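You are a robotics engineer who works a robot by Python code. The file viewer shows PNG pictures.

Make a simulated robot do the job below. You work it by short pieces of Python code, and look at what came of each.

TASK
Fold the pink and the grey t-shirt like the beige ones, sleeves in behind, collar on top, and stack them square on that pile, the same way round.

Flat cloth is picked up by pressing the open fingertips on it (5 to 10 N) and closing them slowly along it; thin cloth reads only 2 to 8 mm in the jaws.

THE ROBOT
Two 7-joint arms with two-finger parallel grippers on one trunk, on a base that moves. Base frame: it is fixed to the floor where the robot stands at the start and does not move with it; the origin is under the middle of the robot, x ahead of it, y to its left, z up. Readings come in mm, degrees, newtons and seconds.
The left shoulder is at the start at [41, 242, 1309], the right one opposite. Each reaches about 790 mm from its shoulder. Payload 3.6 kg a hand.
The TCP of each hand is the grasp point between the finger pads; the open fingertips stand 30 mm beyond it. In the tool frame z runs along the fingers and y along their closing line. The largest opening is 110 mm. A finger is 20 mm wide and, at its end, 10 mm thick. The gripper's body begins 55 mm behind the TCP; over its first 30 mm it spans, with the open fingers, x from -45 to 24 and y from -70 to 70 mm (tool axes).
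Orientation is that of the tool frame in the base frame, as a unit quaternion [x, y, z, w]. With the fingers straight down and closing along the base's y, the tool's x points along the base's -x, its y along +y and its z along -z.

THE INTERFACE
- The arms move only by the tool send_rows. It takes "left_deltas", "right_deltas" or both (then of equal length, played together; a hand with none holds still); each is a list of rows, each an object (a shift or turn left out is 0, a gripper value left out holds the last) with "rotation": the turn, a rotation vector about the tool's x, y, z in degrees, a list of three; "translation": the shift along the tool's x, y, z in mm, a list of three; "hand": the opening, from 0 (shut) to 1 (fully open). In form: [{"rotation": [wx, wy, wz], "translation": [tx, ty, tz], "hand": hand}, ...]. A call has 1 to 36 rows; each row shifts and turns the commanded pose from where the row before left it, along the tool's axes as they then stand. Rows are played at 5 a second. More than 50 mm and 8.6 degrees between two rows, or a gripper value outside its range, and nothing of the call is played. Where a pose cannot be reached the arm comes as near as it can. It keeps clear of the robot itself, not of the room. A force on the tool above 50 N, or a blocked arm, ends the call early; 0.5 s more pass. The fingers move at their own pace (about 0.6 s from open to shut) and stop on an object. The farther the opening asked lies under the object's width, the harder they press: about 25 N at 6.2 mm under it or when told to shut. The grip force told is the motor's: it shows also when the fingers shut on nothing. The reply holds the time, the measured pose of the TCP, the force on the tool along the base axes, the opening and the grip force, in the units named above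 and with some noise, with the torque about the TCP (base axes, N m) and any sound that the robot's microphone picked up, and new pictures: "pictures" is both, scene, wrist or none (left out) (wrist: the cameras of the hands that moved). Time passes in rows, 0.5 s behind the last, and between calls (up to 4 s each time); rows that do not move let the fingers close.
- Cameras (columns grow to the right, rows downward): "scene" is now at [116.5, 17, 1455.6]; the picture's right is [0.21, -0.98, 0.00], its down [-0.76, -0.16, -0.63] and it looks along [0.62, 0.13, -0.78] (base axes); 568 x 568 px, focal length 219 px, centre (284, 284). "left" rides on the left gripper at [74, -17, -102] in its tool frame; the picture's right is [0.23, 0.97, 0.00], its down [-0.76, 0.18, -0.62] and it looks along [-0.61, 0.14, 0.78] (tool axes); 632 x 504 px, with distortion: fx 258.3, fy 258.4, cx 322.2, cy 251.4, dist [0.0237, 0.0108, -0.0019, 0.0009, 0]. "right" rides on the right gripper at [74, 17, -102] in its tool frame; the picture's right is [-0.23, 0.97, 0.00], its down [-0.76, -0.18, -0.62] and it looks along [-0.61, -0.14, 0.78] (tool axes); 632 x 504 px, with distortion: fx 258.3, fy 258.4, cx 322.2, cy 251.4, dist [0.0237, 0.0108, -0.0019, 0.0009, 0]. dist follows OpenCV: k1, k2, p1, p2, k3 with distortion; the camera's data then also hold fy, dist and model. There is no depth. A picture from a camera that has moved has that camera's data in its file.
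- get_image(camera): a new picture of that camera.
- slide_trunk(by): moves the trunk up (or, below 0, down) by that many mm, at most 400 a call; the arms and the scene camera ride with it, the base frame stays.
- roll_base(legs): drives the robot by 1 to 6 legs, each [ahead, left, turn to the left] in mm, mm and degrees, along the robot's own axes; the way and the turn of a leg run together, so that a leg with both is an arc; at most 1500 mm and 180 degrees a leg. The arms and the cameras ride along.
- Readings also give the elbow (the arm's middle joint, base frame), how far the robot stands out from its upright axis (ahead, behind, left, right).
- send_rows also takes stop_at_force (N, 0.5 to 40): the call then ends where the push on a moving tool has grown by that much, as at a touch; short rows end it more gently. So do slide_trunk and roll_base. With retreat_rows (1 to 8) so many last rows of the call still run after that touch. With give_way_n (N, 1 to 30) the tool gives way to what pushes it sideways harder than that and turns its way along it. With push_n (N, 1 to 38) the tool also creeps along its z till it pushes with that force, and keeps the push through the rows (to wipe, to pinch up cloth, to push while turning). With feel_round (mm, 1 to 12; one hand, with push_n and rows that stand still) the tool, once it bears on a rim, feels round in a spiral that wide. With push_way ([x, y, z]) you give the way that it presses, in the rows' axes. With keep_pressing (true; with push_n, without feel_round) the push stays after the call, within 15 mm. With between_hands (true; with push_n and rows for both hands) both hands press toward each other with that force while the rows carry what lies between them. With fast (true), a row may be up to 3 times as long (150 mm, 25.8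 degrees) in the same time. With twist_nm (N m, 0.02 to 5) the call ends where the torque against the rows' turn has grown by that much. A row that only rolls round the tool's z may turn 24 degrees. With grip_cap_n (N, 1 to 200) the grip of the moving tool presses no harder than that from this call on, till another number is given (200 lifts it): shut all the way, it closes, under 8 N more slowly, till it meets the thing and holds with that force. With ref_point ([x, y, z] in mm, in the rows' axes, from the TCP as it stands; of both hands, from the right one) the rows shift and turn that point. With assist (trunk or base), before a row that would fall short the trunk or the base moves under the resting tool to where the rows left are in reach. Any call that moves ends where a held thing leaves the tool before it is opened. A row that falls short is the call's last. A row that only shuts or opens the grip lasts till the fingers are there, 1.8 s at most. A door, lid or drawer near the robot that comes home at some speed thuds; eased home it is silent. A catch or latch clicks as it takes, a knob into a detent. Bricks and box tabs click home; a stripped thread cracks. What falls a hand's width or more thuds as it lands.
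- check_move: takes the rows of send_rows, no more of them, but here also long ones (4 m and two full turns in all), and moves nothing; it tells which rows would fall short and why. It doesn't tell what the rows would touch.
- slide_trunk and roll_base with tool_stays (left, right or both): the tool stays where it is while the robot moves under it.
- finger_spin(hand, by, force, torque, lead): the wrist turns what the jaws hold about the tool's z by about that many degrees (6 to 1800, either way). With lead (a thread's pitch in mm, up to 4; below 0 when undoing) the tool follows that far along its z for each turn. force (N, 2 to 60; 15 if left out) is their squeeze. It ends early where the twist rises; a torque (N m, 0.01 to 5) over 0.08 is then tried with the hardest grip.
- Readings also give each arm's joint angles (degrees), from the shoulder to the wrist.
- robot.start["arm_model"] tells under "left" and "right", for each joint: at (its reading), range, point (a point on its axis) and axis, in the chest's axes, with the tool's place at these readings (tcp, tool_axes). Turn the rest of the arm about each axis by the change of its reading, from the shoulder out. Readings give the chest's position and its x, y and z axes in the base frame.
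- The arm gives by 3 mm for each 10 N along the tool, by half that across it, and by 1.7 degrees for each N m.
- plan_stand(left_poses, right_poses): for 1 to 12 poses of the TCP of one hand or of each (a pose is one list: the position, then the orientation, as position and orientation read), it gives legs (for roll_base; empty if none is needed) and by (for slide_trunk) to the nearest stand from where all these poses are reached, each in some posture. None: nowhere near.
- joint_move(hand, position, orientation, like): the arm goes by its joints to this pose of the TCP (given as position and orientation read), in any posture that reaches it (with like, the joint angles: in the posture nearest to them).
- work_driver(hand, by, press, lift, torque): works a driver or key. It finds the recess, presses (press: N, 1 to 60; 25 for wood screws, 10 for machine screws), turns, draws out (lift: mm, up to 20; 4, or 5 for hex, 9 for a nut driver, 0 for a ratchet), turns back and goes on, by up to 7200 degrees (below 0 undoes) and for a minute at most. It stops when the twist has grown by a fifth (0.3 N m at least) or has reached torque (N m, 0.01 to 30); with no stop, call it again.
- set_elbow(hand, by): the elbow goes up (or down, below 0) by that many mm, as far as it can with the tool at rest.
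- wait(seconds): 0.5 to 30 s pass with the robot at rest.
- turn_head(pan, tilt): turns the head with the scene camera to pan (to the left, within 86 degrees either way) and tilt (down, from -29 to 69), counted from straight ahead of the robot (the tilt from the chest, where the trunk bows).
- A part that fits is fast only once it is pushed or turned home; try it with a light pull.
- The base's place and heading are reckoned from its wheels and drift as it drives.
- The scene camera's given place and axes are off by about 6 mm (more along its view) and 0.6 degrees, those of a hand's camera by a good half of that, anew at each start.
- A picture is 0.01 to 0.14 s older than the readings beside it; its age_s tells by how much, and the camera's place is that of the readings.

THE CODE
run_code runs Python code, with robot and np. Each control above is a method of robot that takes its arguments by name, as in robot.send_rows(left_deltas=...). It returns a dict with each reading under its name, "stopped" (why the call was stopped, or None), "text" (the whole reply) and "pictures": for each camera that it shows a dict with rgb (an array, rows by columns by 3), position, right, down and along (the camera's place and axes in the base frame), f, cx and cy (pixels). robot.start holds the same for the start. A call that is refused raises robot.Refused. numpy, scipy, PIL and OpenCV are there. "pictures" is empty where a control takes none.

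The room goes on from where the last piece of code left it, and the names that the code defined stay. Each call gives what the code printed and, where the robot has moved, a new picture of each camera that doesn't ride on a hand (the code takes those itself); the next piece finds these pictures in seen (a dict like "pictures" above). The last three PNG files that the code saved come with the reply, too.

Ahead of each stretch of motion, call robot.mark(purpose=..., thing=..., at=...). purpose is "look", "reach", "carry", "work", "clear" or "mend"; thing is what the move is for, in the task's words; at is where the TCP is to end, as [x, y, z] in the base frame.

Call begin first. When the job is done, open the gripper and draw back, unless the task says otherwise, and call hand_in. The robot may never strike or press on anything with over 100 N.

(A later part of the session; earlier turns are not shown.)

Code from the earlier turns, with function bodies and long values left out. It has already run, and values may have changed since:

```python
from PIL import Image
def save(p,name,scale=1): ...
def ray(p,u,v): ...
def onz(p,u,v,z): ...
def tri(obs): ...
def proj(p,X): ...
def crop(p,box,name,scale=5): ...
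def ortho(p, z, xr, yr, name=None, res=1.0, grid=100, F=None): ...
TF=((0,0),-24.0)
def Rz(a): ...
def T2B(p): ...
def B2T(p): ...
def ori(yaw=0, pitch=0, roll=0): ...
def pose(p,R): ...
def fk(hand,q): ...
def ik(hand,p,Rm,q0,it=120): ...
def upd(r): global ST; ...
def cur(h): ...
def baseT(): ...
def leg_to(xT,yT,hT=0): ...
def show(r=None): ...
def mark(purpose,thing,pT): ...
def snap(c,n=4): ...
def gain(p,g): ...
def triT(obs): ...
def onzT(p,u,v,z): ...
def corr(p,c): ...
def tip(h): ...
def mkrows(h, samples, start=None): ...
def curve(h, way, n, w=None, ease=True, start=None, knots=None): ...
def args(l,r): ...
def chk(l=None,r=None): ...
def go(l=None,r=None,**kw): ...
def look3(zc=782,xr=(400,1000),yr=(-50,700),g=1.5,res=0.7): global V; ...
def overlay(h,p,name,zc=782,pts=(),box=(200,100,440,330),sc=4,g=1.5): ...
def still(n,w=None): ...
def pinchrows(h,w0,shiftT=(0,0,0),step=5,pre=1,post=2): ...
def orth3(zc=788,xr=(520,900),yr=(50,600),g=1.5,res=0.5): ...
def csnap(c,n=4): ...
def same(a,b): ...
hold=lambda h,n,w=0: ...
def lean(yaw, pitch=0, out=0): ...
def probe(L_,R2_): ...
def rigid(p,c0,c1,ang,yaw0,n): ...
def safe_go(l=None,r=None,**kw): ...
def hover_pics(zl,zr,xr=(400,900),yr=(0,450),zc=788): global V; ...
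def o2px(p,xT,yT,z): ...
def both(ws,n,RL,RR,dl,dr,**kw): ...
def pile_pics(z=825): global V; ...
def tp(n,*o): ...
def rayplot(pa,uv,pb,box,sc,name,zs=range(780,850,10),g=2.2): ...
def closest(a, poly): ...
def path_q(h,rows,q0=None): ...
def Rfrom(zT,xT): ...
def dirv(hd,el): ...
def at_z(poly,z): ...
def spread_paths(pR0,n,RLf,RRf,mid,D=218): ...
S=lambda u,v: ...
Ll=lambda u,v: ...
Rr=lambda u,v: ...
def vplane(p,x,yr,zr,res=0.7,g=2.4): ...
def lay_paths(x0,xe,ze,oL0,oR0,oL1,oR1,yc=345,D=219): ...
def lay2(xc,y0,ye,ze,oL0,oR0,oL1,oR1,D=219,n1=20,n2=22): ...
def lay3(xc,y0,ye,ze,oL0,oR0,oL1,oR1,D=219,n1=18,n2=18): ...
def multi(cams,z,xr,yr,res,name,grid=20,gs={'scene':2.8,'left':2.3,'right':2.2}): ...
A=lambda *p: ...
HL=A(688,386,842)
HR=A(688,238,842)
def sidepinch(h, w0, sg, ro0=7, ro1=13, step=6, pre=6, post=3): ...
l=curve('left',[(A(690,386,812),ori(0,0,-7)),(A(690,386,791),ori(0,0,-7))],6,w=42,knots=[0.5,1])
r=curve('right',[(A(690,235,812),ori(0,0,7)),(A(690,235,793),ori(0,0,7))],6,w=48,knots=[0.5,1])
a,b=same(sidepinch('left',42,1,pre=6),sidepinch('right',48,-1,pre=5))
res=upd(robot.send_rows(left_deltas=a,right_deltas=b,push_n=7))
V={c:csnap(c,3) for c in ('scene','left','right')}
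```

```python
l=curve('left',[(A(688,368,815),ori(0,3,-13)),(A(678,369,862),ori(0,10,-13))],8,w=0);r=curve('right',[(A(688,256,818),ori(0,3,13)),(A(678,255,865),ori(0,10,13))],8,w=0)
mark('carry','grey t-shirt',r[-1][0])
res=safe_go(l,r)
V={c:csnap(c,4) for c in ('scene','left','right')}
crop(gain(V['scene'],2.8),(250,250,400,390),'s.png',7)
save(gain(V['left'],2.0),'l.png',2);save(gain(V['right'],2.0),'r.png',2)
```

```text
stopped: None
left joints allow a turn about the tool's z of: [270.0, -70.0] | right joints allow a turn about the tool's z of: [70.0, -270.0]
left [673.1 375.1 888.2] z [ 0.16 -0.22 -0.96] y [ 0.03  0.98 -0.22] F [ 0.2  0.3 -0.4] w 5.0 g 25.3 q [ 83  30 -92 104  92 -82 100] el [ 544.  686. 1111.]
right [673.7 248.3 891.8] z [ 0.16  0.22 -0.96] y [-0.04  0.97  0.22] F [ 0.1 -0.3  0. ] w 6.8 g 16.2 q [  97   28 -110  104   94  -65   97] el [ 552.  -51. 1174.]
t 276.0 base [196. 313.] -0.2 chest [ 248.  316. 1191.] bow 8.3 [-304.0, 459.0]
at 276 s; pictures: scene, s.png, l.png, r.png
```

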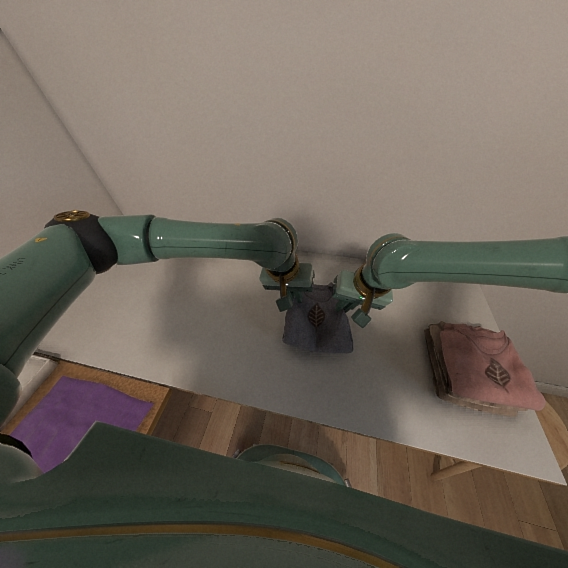

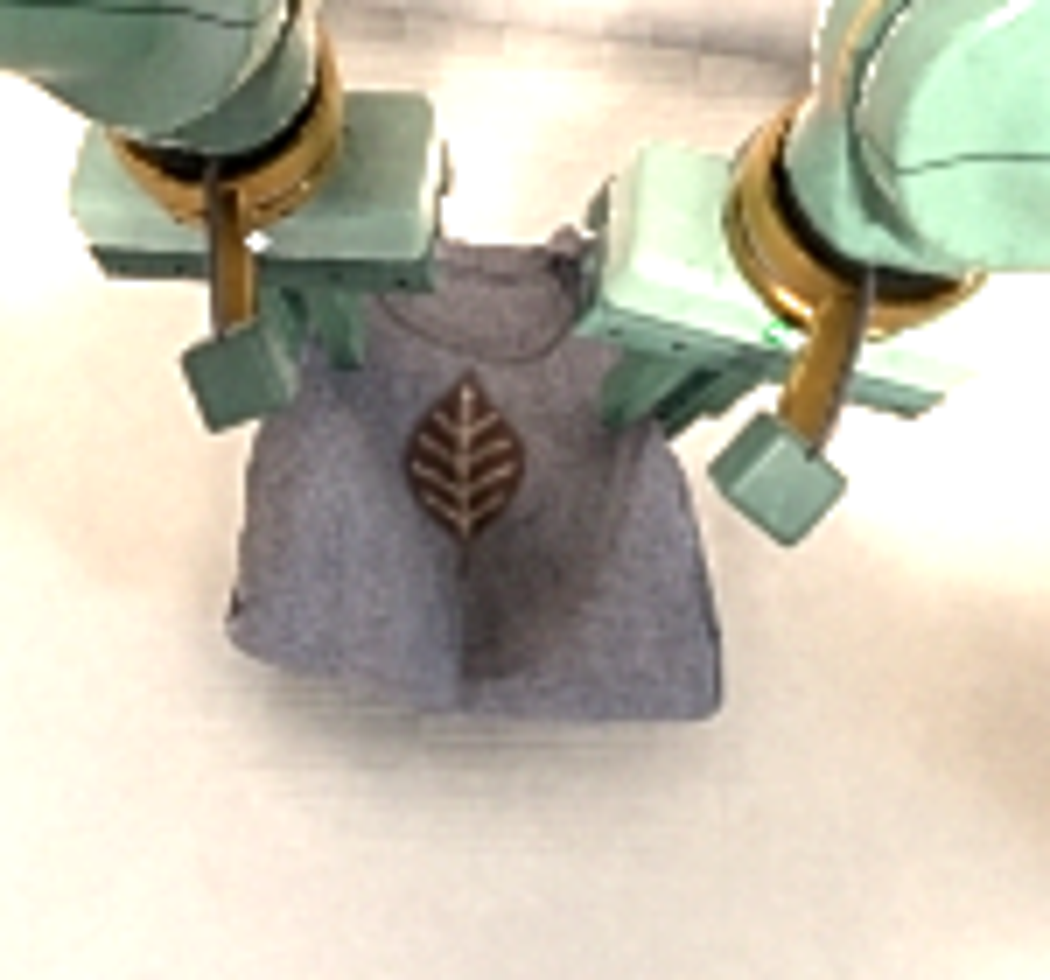

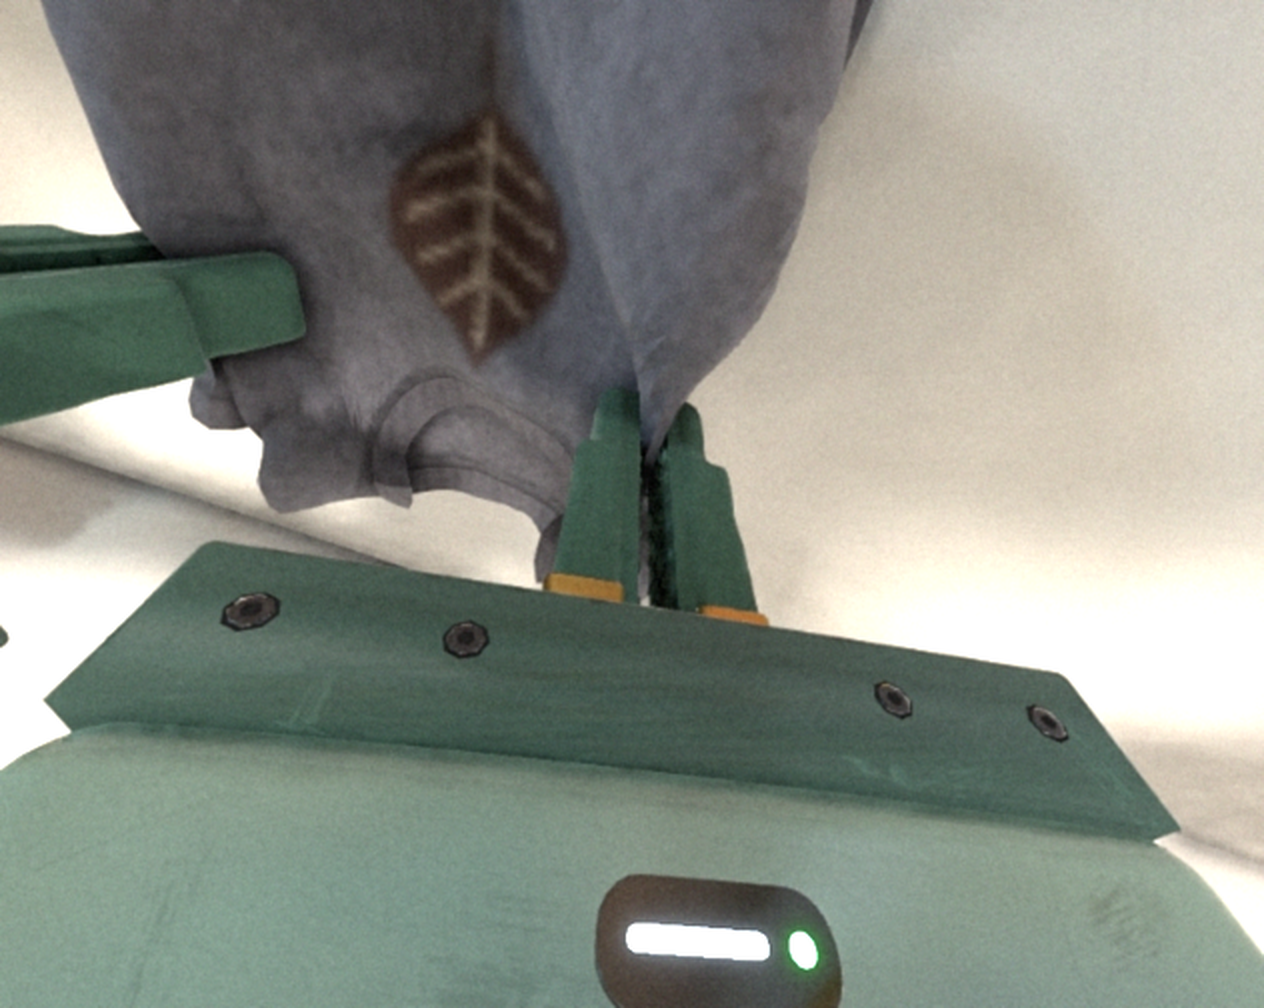

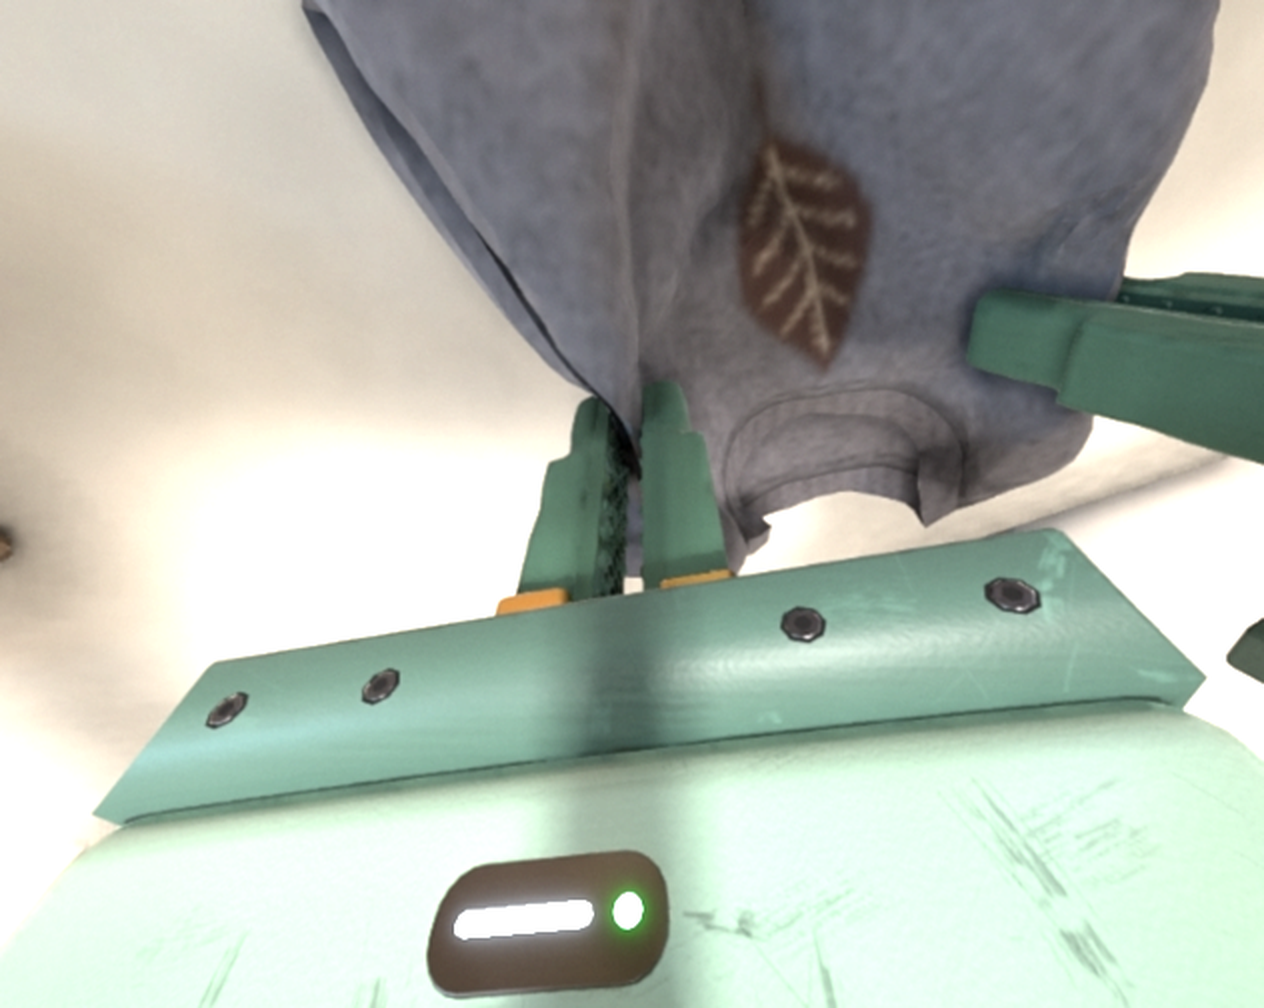

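```python
l=curve('left',[(A(660,352,935),ori(0,14,-13)),(A(630,262,992),ori(0,16,-13))],12,w=0);r=curve('right',[(A(660,238,938),ori(0,14,13)),(A(630,148,995),ori(0,16,13))],12,w=0)
mark('carry','grey t-shirt',A(630,-126,995))
res=safe_go(l,r)
if res:
    V={c:csnap(c,2) for c in ('scene','left','right')}
    crop(gain(V['scene'],2.8),(280,230,568,440),'s0.png',4)
    print(leg_to(196,40,0))
    save(gain(V['left'],2.0),'l.png',1);save(gain(V['right'],2.0),'r.png',1)
```

```text
stopped: None
left joints allow a turn about the tool's z of: [300.0, -50.0] | right joints allow a turn about the tool's z of: [80.0, -270.0]
left [ 621.7  269.5 1019.9] z [ 0.27 -0.23 -0.93] y [ 0.07  0.97 -0.22] F [ 0.3  0.  -0.6] w 5.0 g 25.7 q [101  14 -91 111 102 -92 125] el [ 579.  603. 1204.]
right [ 621.5  141.1 1021.8] z [ 0.26  0.23 -0.94] y [-0.06  0.97  0.22] F [-0.1 -0.3 -0.2] w 6.8 g 15.8 q [ 116   55 -108  130  105  -76   96] el [ 460. -166. 1241.]
t 279.3 base [196. 313.] -0.2 chest [ 248.  316. 1191.] bow 8.3 [-304.0, 459.0]
[0.2622879901695194, -272.8552417080655, 0.1999999999999993]
at 280 s; pictures: scene, s0.png, l.png, r.png
```

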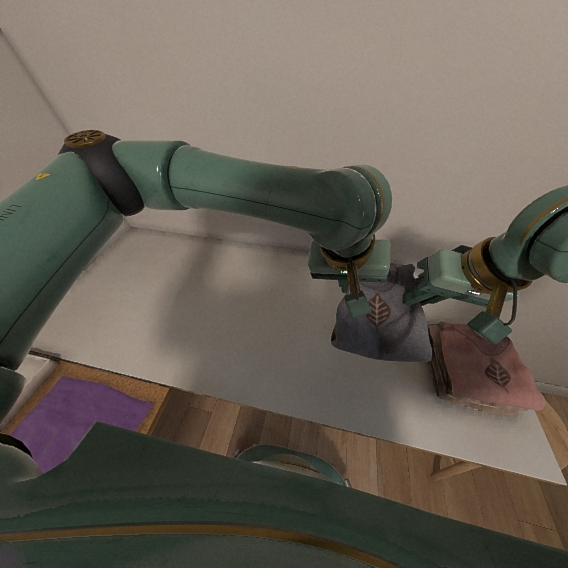

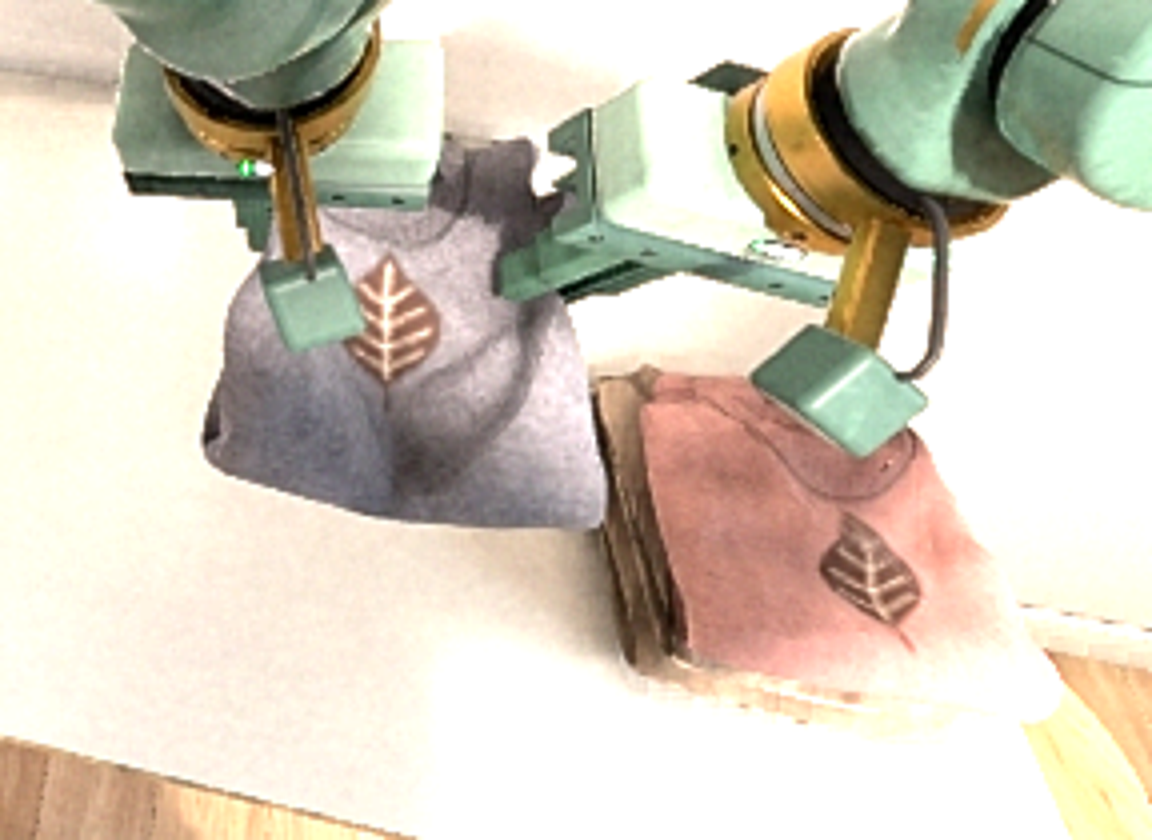

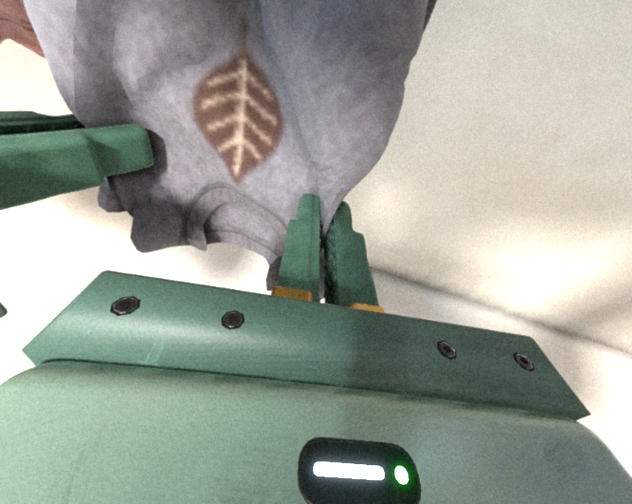

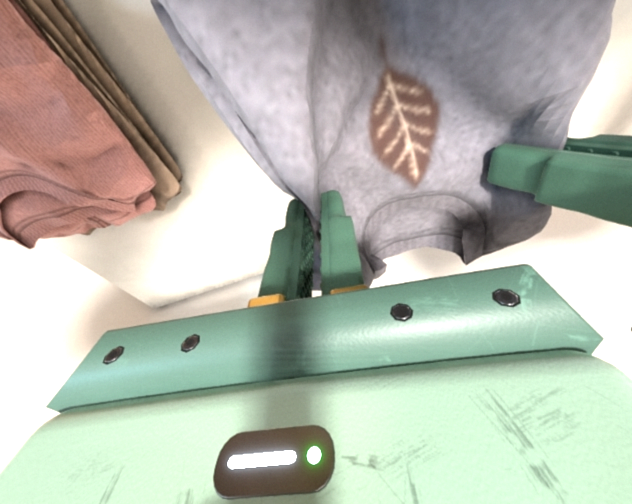

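```python
X,e=triT([(V['scene'],280+600/4-.5,230+522/4-.5),(V['right'],153,2)]);print(X,e)
PILE_S=V['scene'];PILE_RC=V['right']
if X[2]>872:
    mark('carry','grey t-shirt',A(630,-126,995))
    res=upd(robot.roll_base(legs=[leg_to(196,40,0)]));show(res)
    V={c:csnap(c,4) for c in ('scene','left','right')}
    crop(gain(V['scene'],2.2),(280,230,480,440),'s0.png',5)
    save(gain(V['left'],1.6),'l.png',2);save(gain(V['right'],1.6),'r.png',2)
```

```text
[544.4 105.1 934.3] [3.1, 3.1]
stopped: None
left [ 619.3   -5.8 1020.5] z [ 0.27 -0.23 -0.94] y [ 0.06  0.97 -0.22] F [ 0.4  0.1 -0.5] w 5.0 g 25.0 q [102  14 -91 111 103 -93 125] el [ 576.  328. 1205.]
right [ 619.2 -133.7 1021.7] z [ 0.27  0.23 -0.93] y [-0.07  0.97  0.22] F [-0.2  0.  -0.5] w 6.8 g 15.9 q [ 116   55 -108  130  104  -76   96] el [ 457. -441. 1241.]
t 282.2 base [194.  42.] -0.2 chest [ 246.   41. 1191.] bow 8.3 [-304.0, 459.0]
at 282 s; pictures: scene, s0.png, l.png, r.png
```

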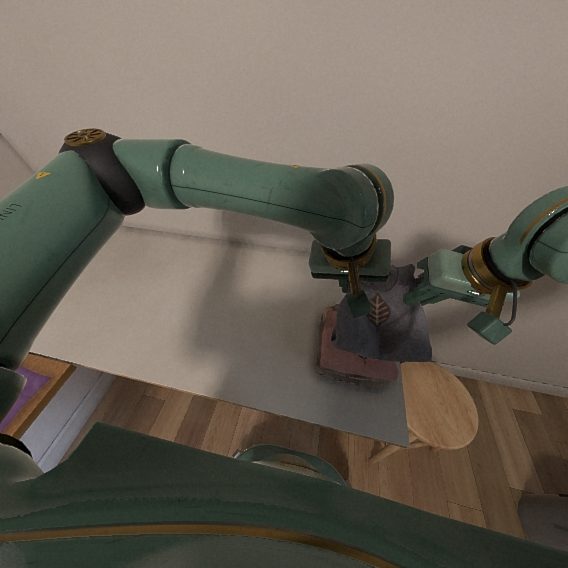

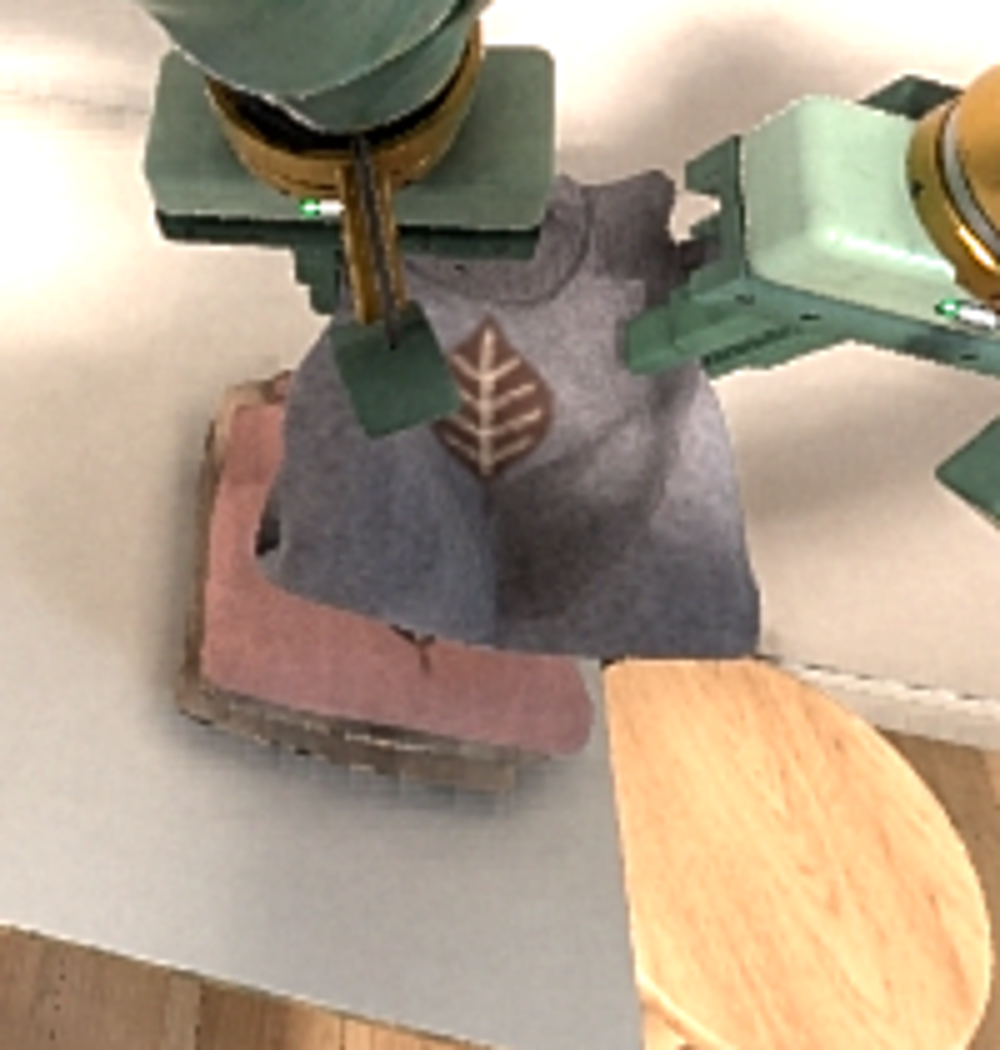

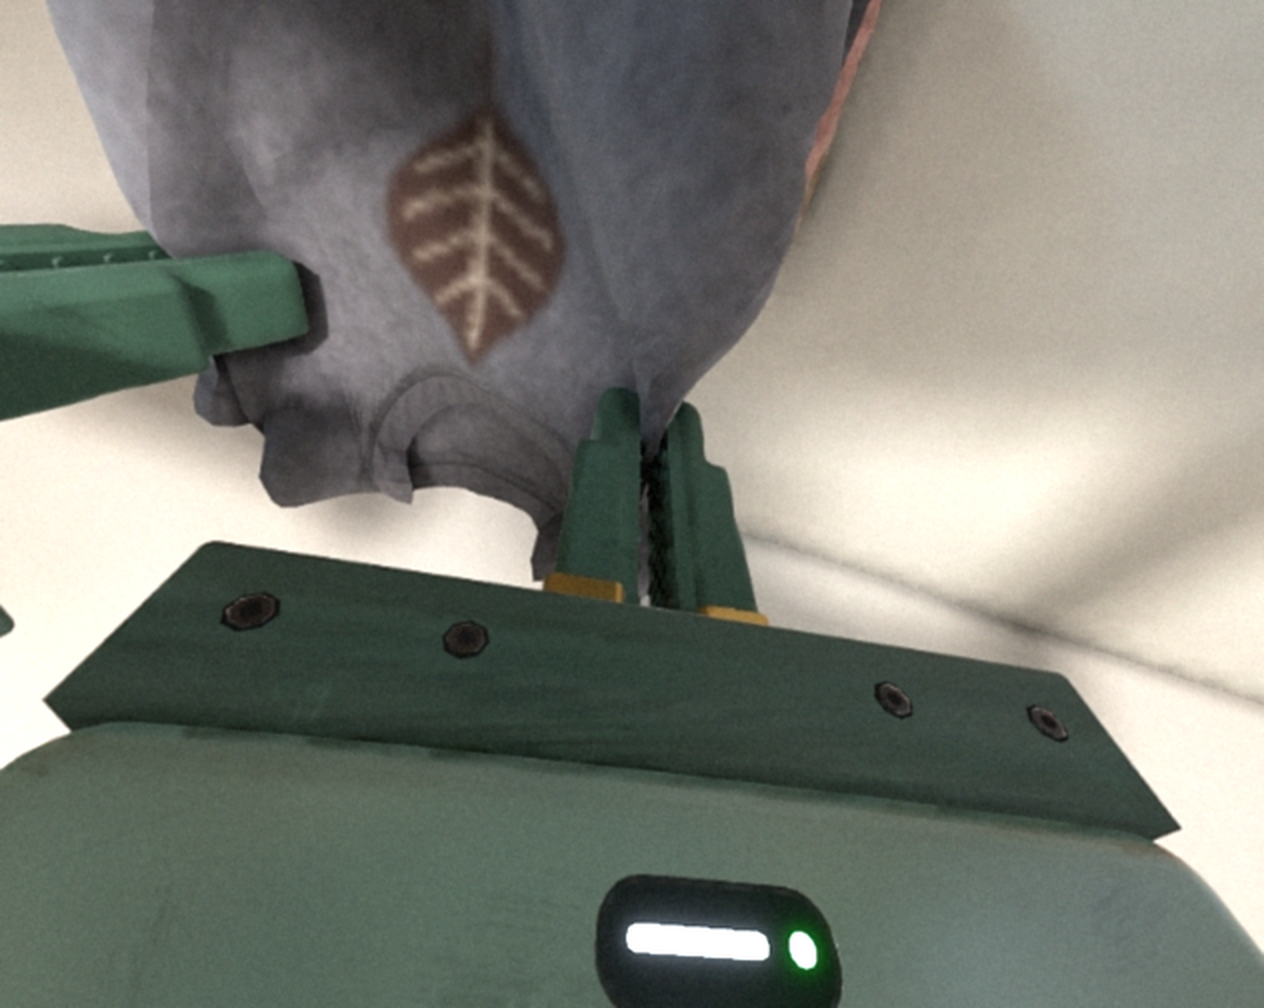

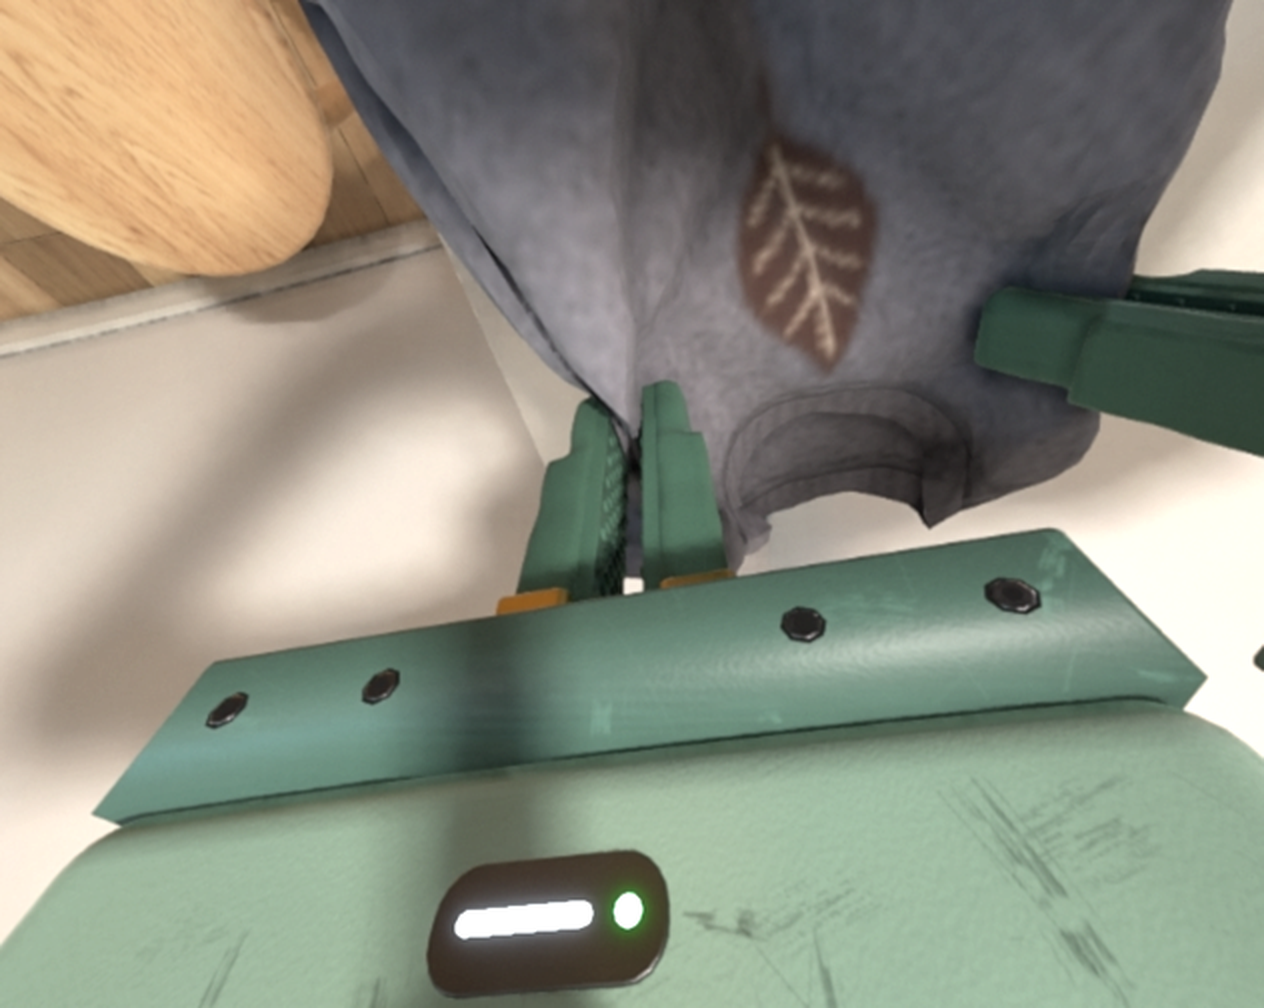

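```python
S=lambda u,v:(V['scene'],280+u/5-.5,230+v/5-.5);S0_=lambda u,v:(PILE_S,280+u/4-.5,230+v/4-.5)
print('pink NL',triT([S(203,672),S0_(690,657)]));print('pink NR',triT([S(588,748),S0_(1057,715)]));print('pink FL',triT([S(236,408),S0_(642,407)]))
print('stem',triT([S(424,672),S0_(914,652)]))
print('beige NL bottom',triT([S(180,705),S0_(630,668)]))
print('grey R corner',triT([S(757,655),(V['right'],152,2)]))
print('leaf bottom',triT([S(485,478),(V['right'],777/2,140/2),(V['left'],487/2,115/2)]),'leaf tip',triT([S(488,318),(V['right'],828/2,370/2),(V['left'],474/2,362/2)]))
print('collar corners',triT([(V['right'],930/2,527/2),(V['left'],535/2,578/2)]),triT([S(562,175),(V['left'],410/2,502/2)]))
print(tip('left')[0],tip('right')[0])
a=ortho(gain(V['scene'],2.2),840,(480,760),(-200,80),'o1.png',0.35,F=TF,grid=20)
b=ortho(gain(V['scene'],2.2),932,(480,760),(-200,80),'o2.png',0.35,F=TF,grid=20)
Image.fromarray(np.hstack([np.array(Image.open(n).convert('RGB')) for n in ('o1.png','o2.png')])).save('o.png')
```

```text
pink NL (array([527.3,  14.4, 834.6]), [2.7, 2.7])
pink NR (array([ 528. , -148.9,  841.9]), [0.8, 0.8])
pink FL (array([666. ,  11.3, 844.3]), [0.8, 0.8])
stem (array([538.7, -75.8, 861.6]), [0.1, 0.1])
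beige NL bottom (array([528.9,  19.6, 787.5]), [0.6, 0.6])
grey R corner (array([ 540.6, -169.9,  936.7]), [4.1, 4.1])
leaf bottom (array([580.2, -72.1, 958.6]), [1.8, 3.2, 2.4]) leaf tip (array([631.7, -67. , 989.7]), [1.2, 3.2, 3.5])
collar corners (array([ 692.9,  -35.4, 1019.7]), [3.3, 3.3]) (array([ 718.6, -104.8,  988.8]), [0.3, 0.3])
[627.30559452 -12.61042392 992.39820869] [ 627.37565378 -126.79375061  993.66982326]
at 282 s; pictures: o1.png, o2.png, o.png
```

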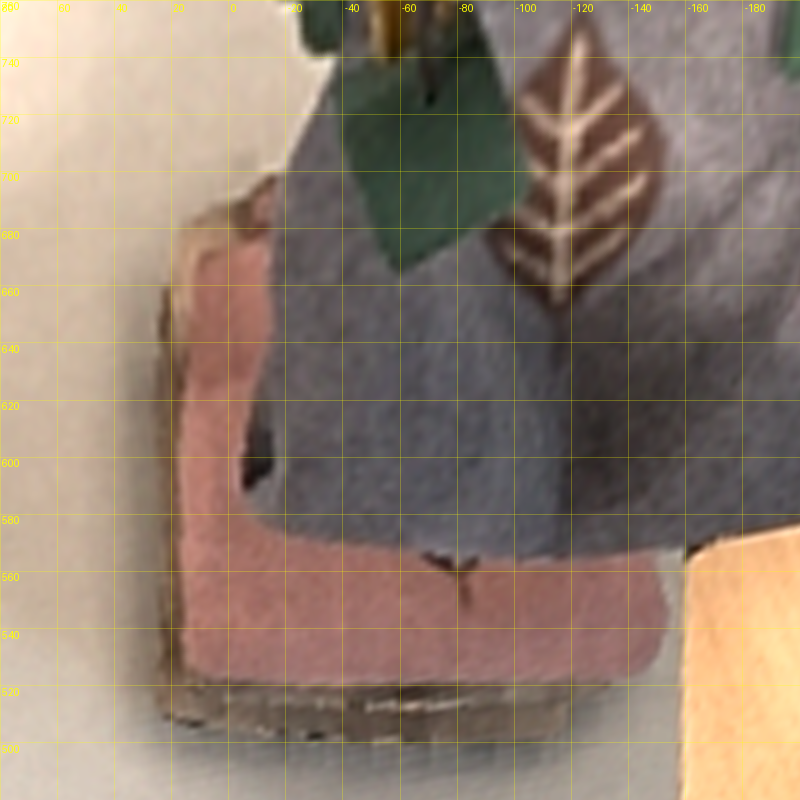

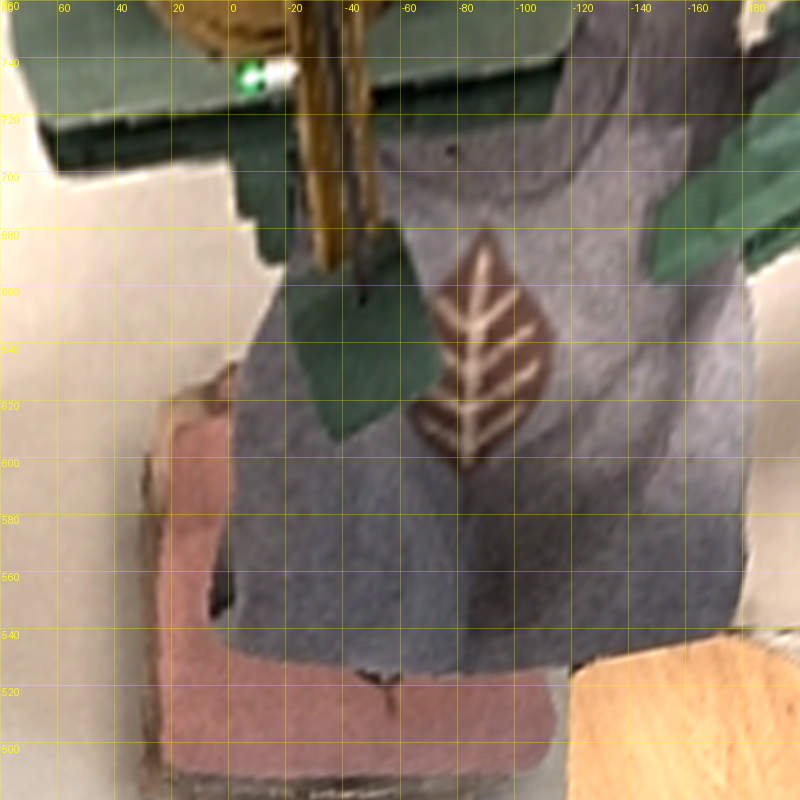

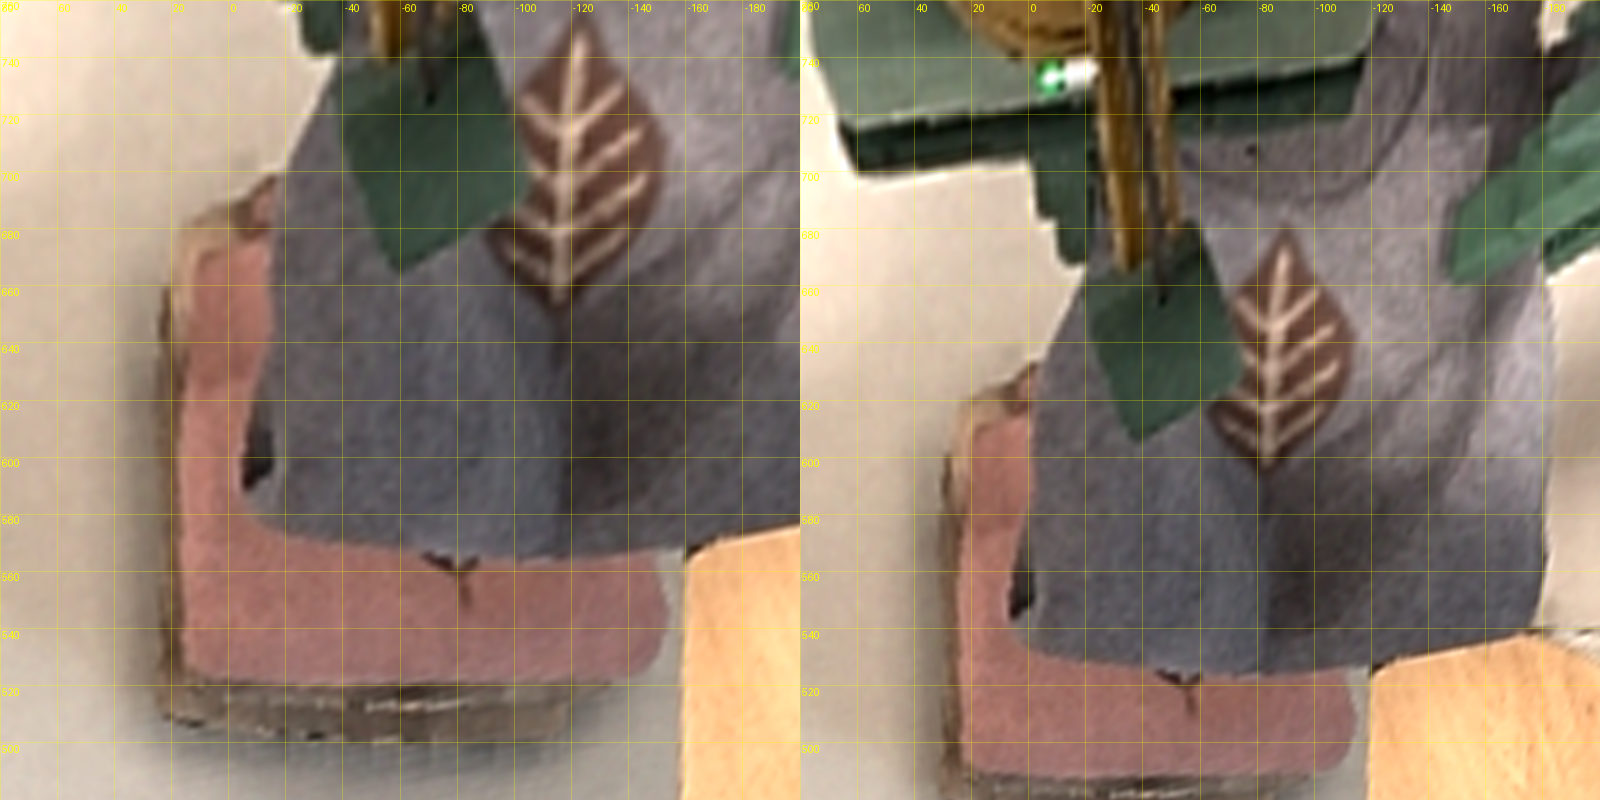

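```python
def pair(ways,n,kn,w=0,D=114):
    l=curve('left',[(A(x,y+D/2,z-1.5),ori(0,p,-ro)) for x,y,z,p,ro in ways],n,w=w,knots=kn)
    r=curve('right',[(A(x,y-D/2,z+1.5),ori(0,p,ro)) for x,y,z,p,ro in ways],n,w=w,knots=kn)
    return l,r
l,r=pair([(624,-54,925,16,13),(636,-57,895,12,16),(647,-60,860,3,22)],15,[0.42,0.68,1])
mark('carry','grey t-shirt',r[-1][0])
res=safe_go(l,r)
if res:
    V={c:csnap(c,4) for c in ('scene','left','right')}
    ortho(gain(V['scene'],2.2),858,(480,760),(-200,80),'o1.png',0.35,F=TF,grid=20)
    save(gain(V['left'],1.8),'l.png',2);save(gain(V['right'],1.8),'r.png',2)
```

```text
stopped: None
left joints allow a turn about the tool's z of: [270.0, -70.0] | right joints allow a turn about the tool's z of: [120.0, -250.0]
left [645.    8.6 886.1] z [ 0.05 -0.38 -0.93] y [ 0.02  0.93 -0.38] F [0.9 0.3 0. ] w 5.0 g 24.4 q [ 80  19 -91  98  94 -74 100] el [ 556.  357. 1095.]
right [ 645.6 -128.2  889.5] z [ 0.05  0.37 -0.93] y [-0.02  0.93  0.37] F [-0.3 -0.8  0.3] w 6.8 g 15.6 q [  94   50 -108  110  106  -60   72] el [ 482. -424. 1164.]
t 285.6 base [194.  42.] -0.2 chest [ 245.   41. 1191.] bow 8.3 [-304.0, 459.0]
at 286 s; pictures: scene, o1.png, l.png, r.png
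```

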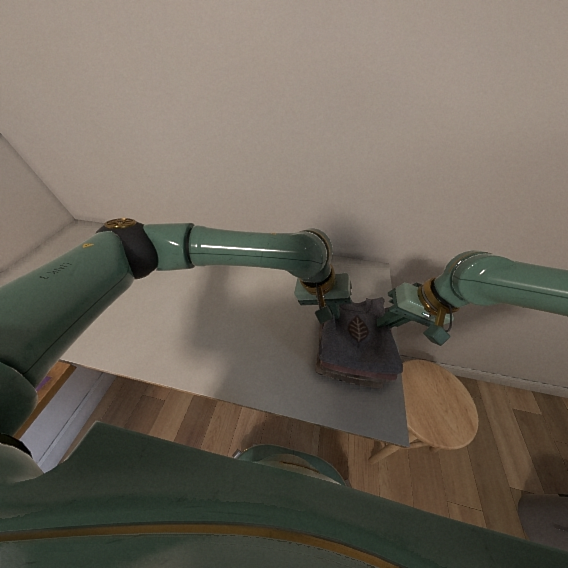

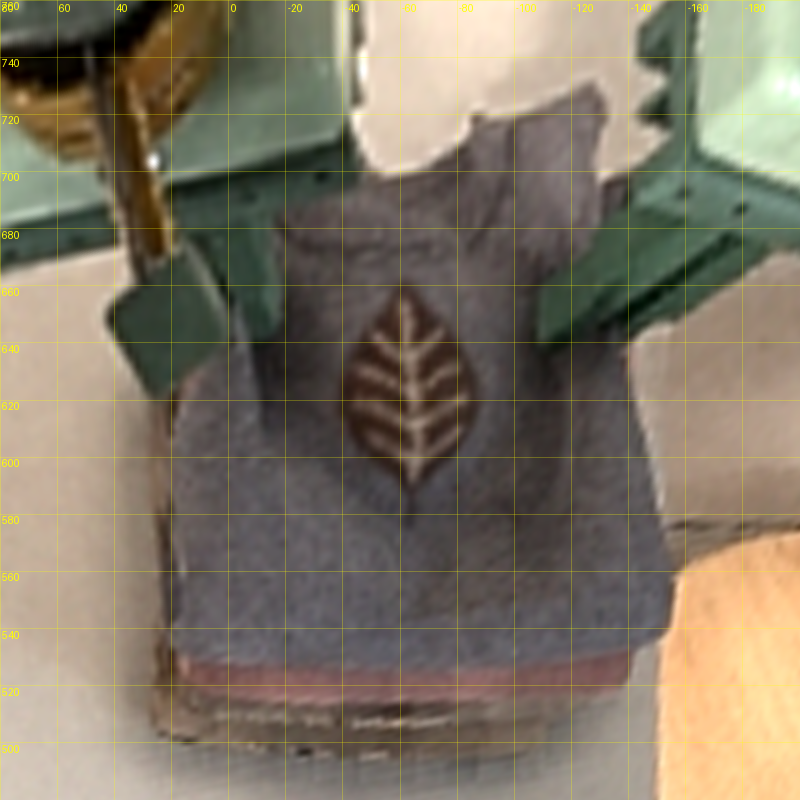

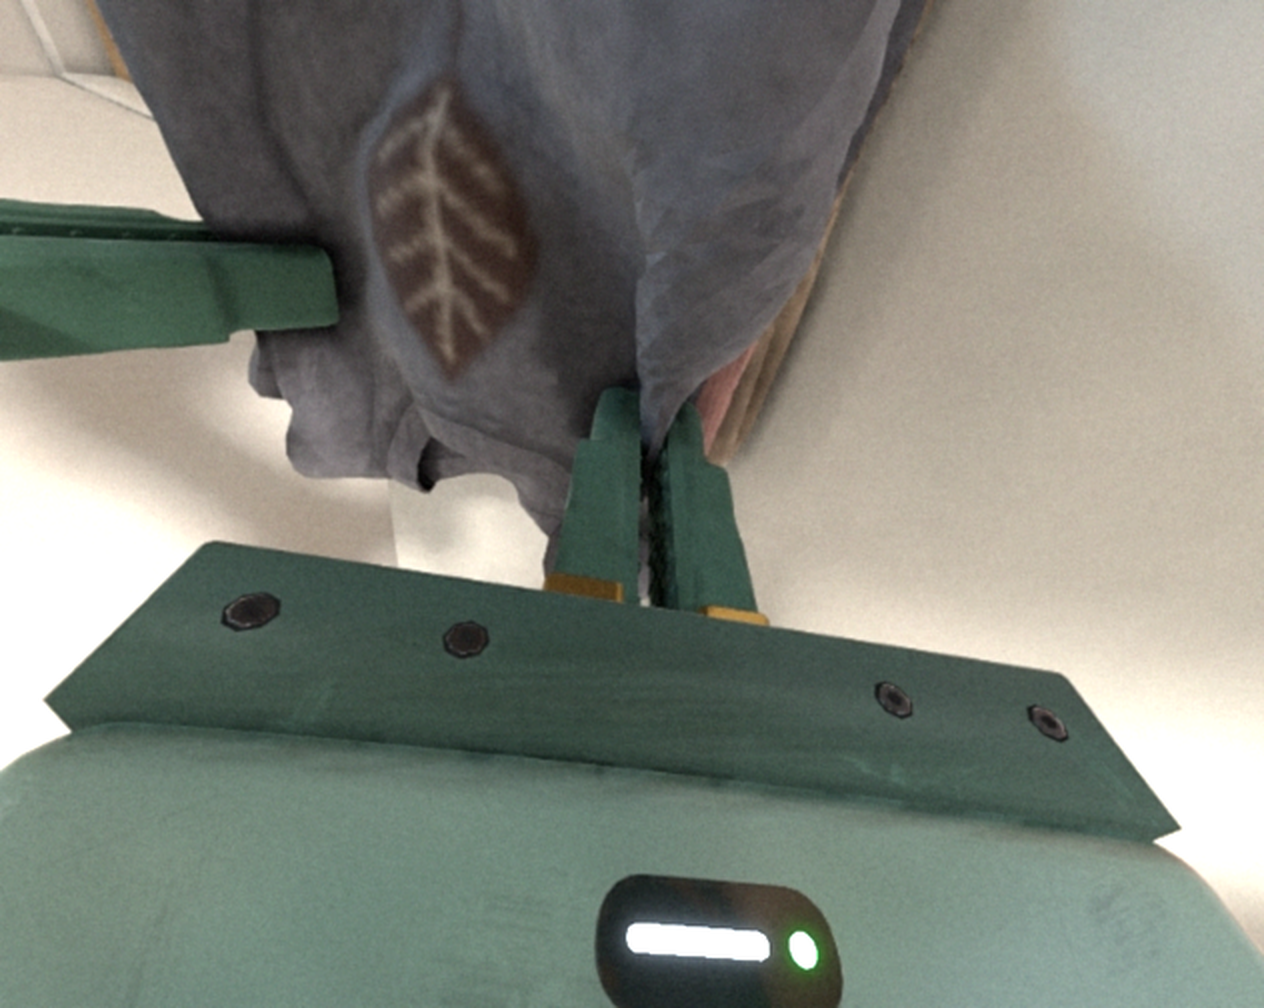

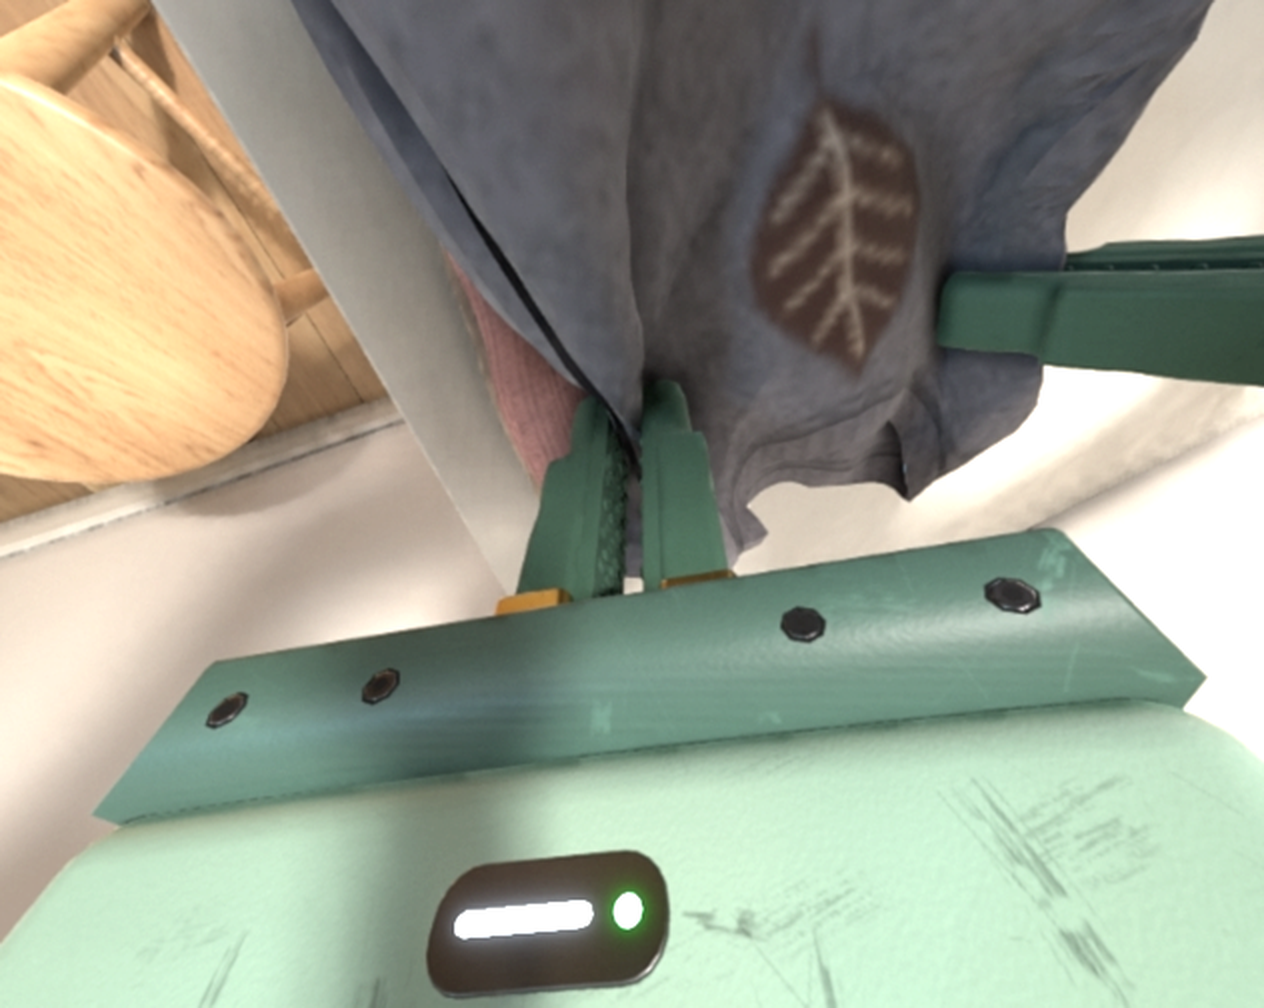

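```python
seq=[(61,858,22,0),(63,857,24,0),(65,857,24,14),(69,857,24,22),(77,858,23,22),(88,859,22,22),(99,861,20,22),(110,865,18,22),(119,875,16,22),(126,892,14,22),(130,912,12,22),(132,925,12,22)]
yc=-61.5
l=[(A(646,yc+d,z-1.5),ori(0,2,-ro),w) for d,z,ro,w in seq];r=[(A(646,yc-d,z+1.5),ori(0,2,ro),w) for d,z,ro,w in seq]
mark('clear','grey t-shirt',r[-1][0])
res=safe_go(l,r)
if res:
    V={c:csnap(c,4) for c in ('scene','left','right')}
    ortho(gain(V['scene'],2.2),860,(480,760),(-200,80),'o1.png',0.35,F=TF,grid=20)
    save(gain(V['left'],1.8),'l.png',2);save(gain(V['right'],1.8),'r.png',2)
```

```text
stopped: None
left joints allow a turn about the tool's z of: [290.0, -70.0] | right joints allow a turn about the tool's z of: [110.0, -250.0]
left [645.   77.6 953.5] z [ 0.03 -0.21 -0.98] y [ 0.01  0.98 -0.21] F [ 0.3  0.  -0.2] w 22.0 g 0.0 q [ 93  27 -93 106 110 -88 105] el [ 557.  395. 1162.]
right [ 644.1 -199.6  955.8] z [ 0.03  0.21 -0.98] y [-0.01  0.98  0.21] F [-0.3 -0.3 -0.3] w 22.0 g 0.0 q [ 108   58 -110  113  117  -77   74] el [ 451. -450. 1209.]
t 289.1 base [194.  42.] -0.2 chest [ 245.   41. 1191.] bow 8.3 [-304.0, 459.0]
at 289 s; pictures: scene, o1.png, l.png, r.png
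```

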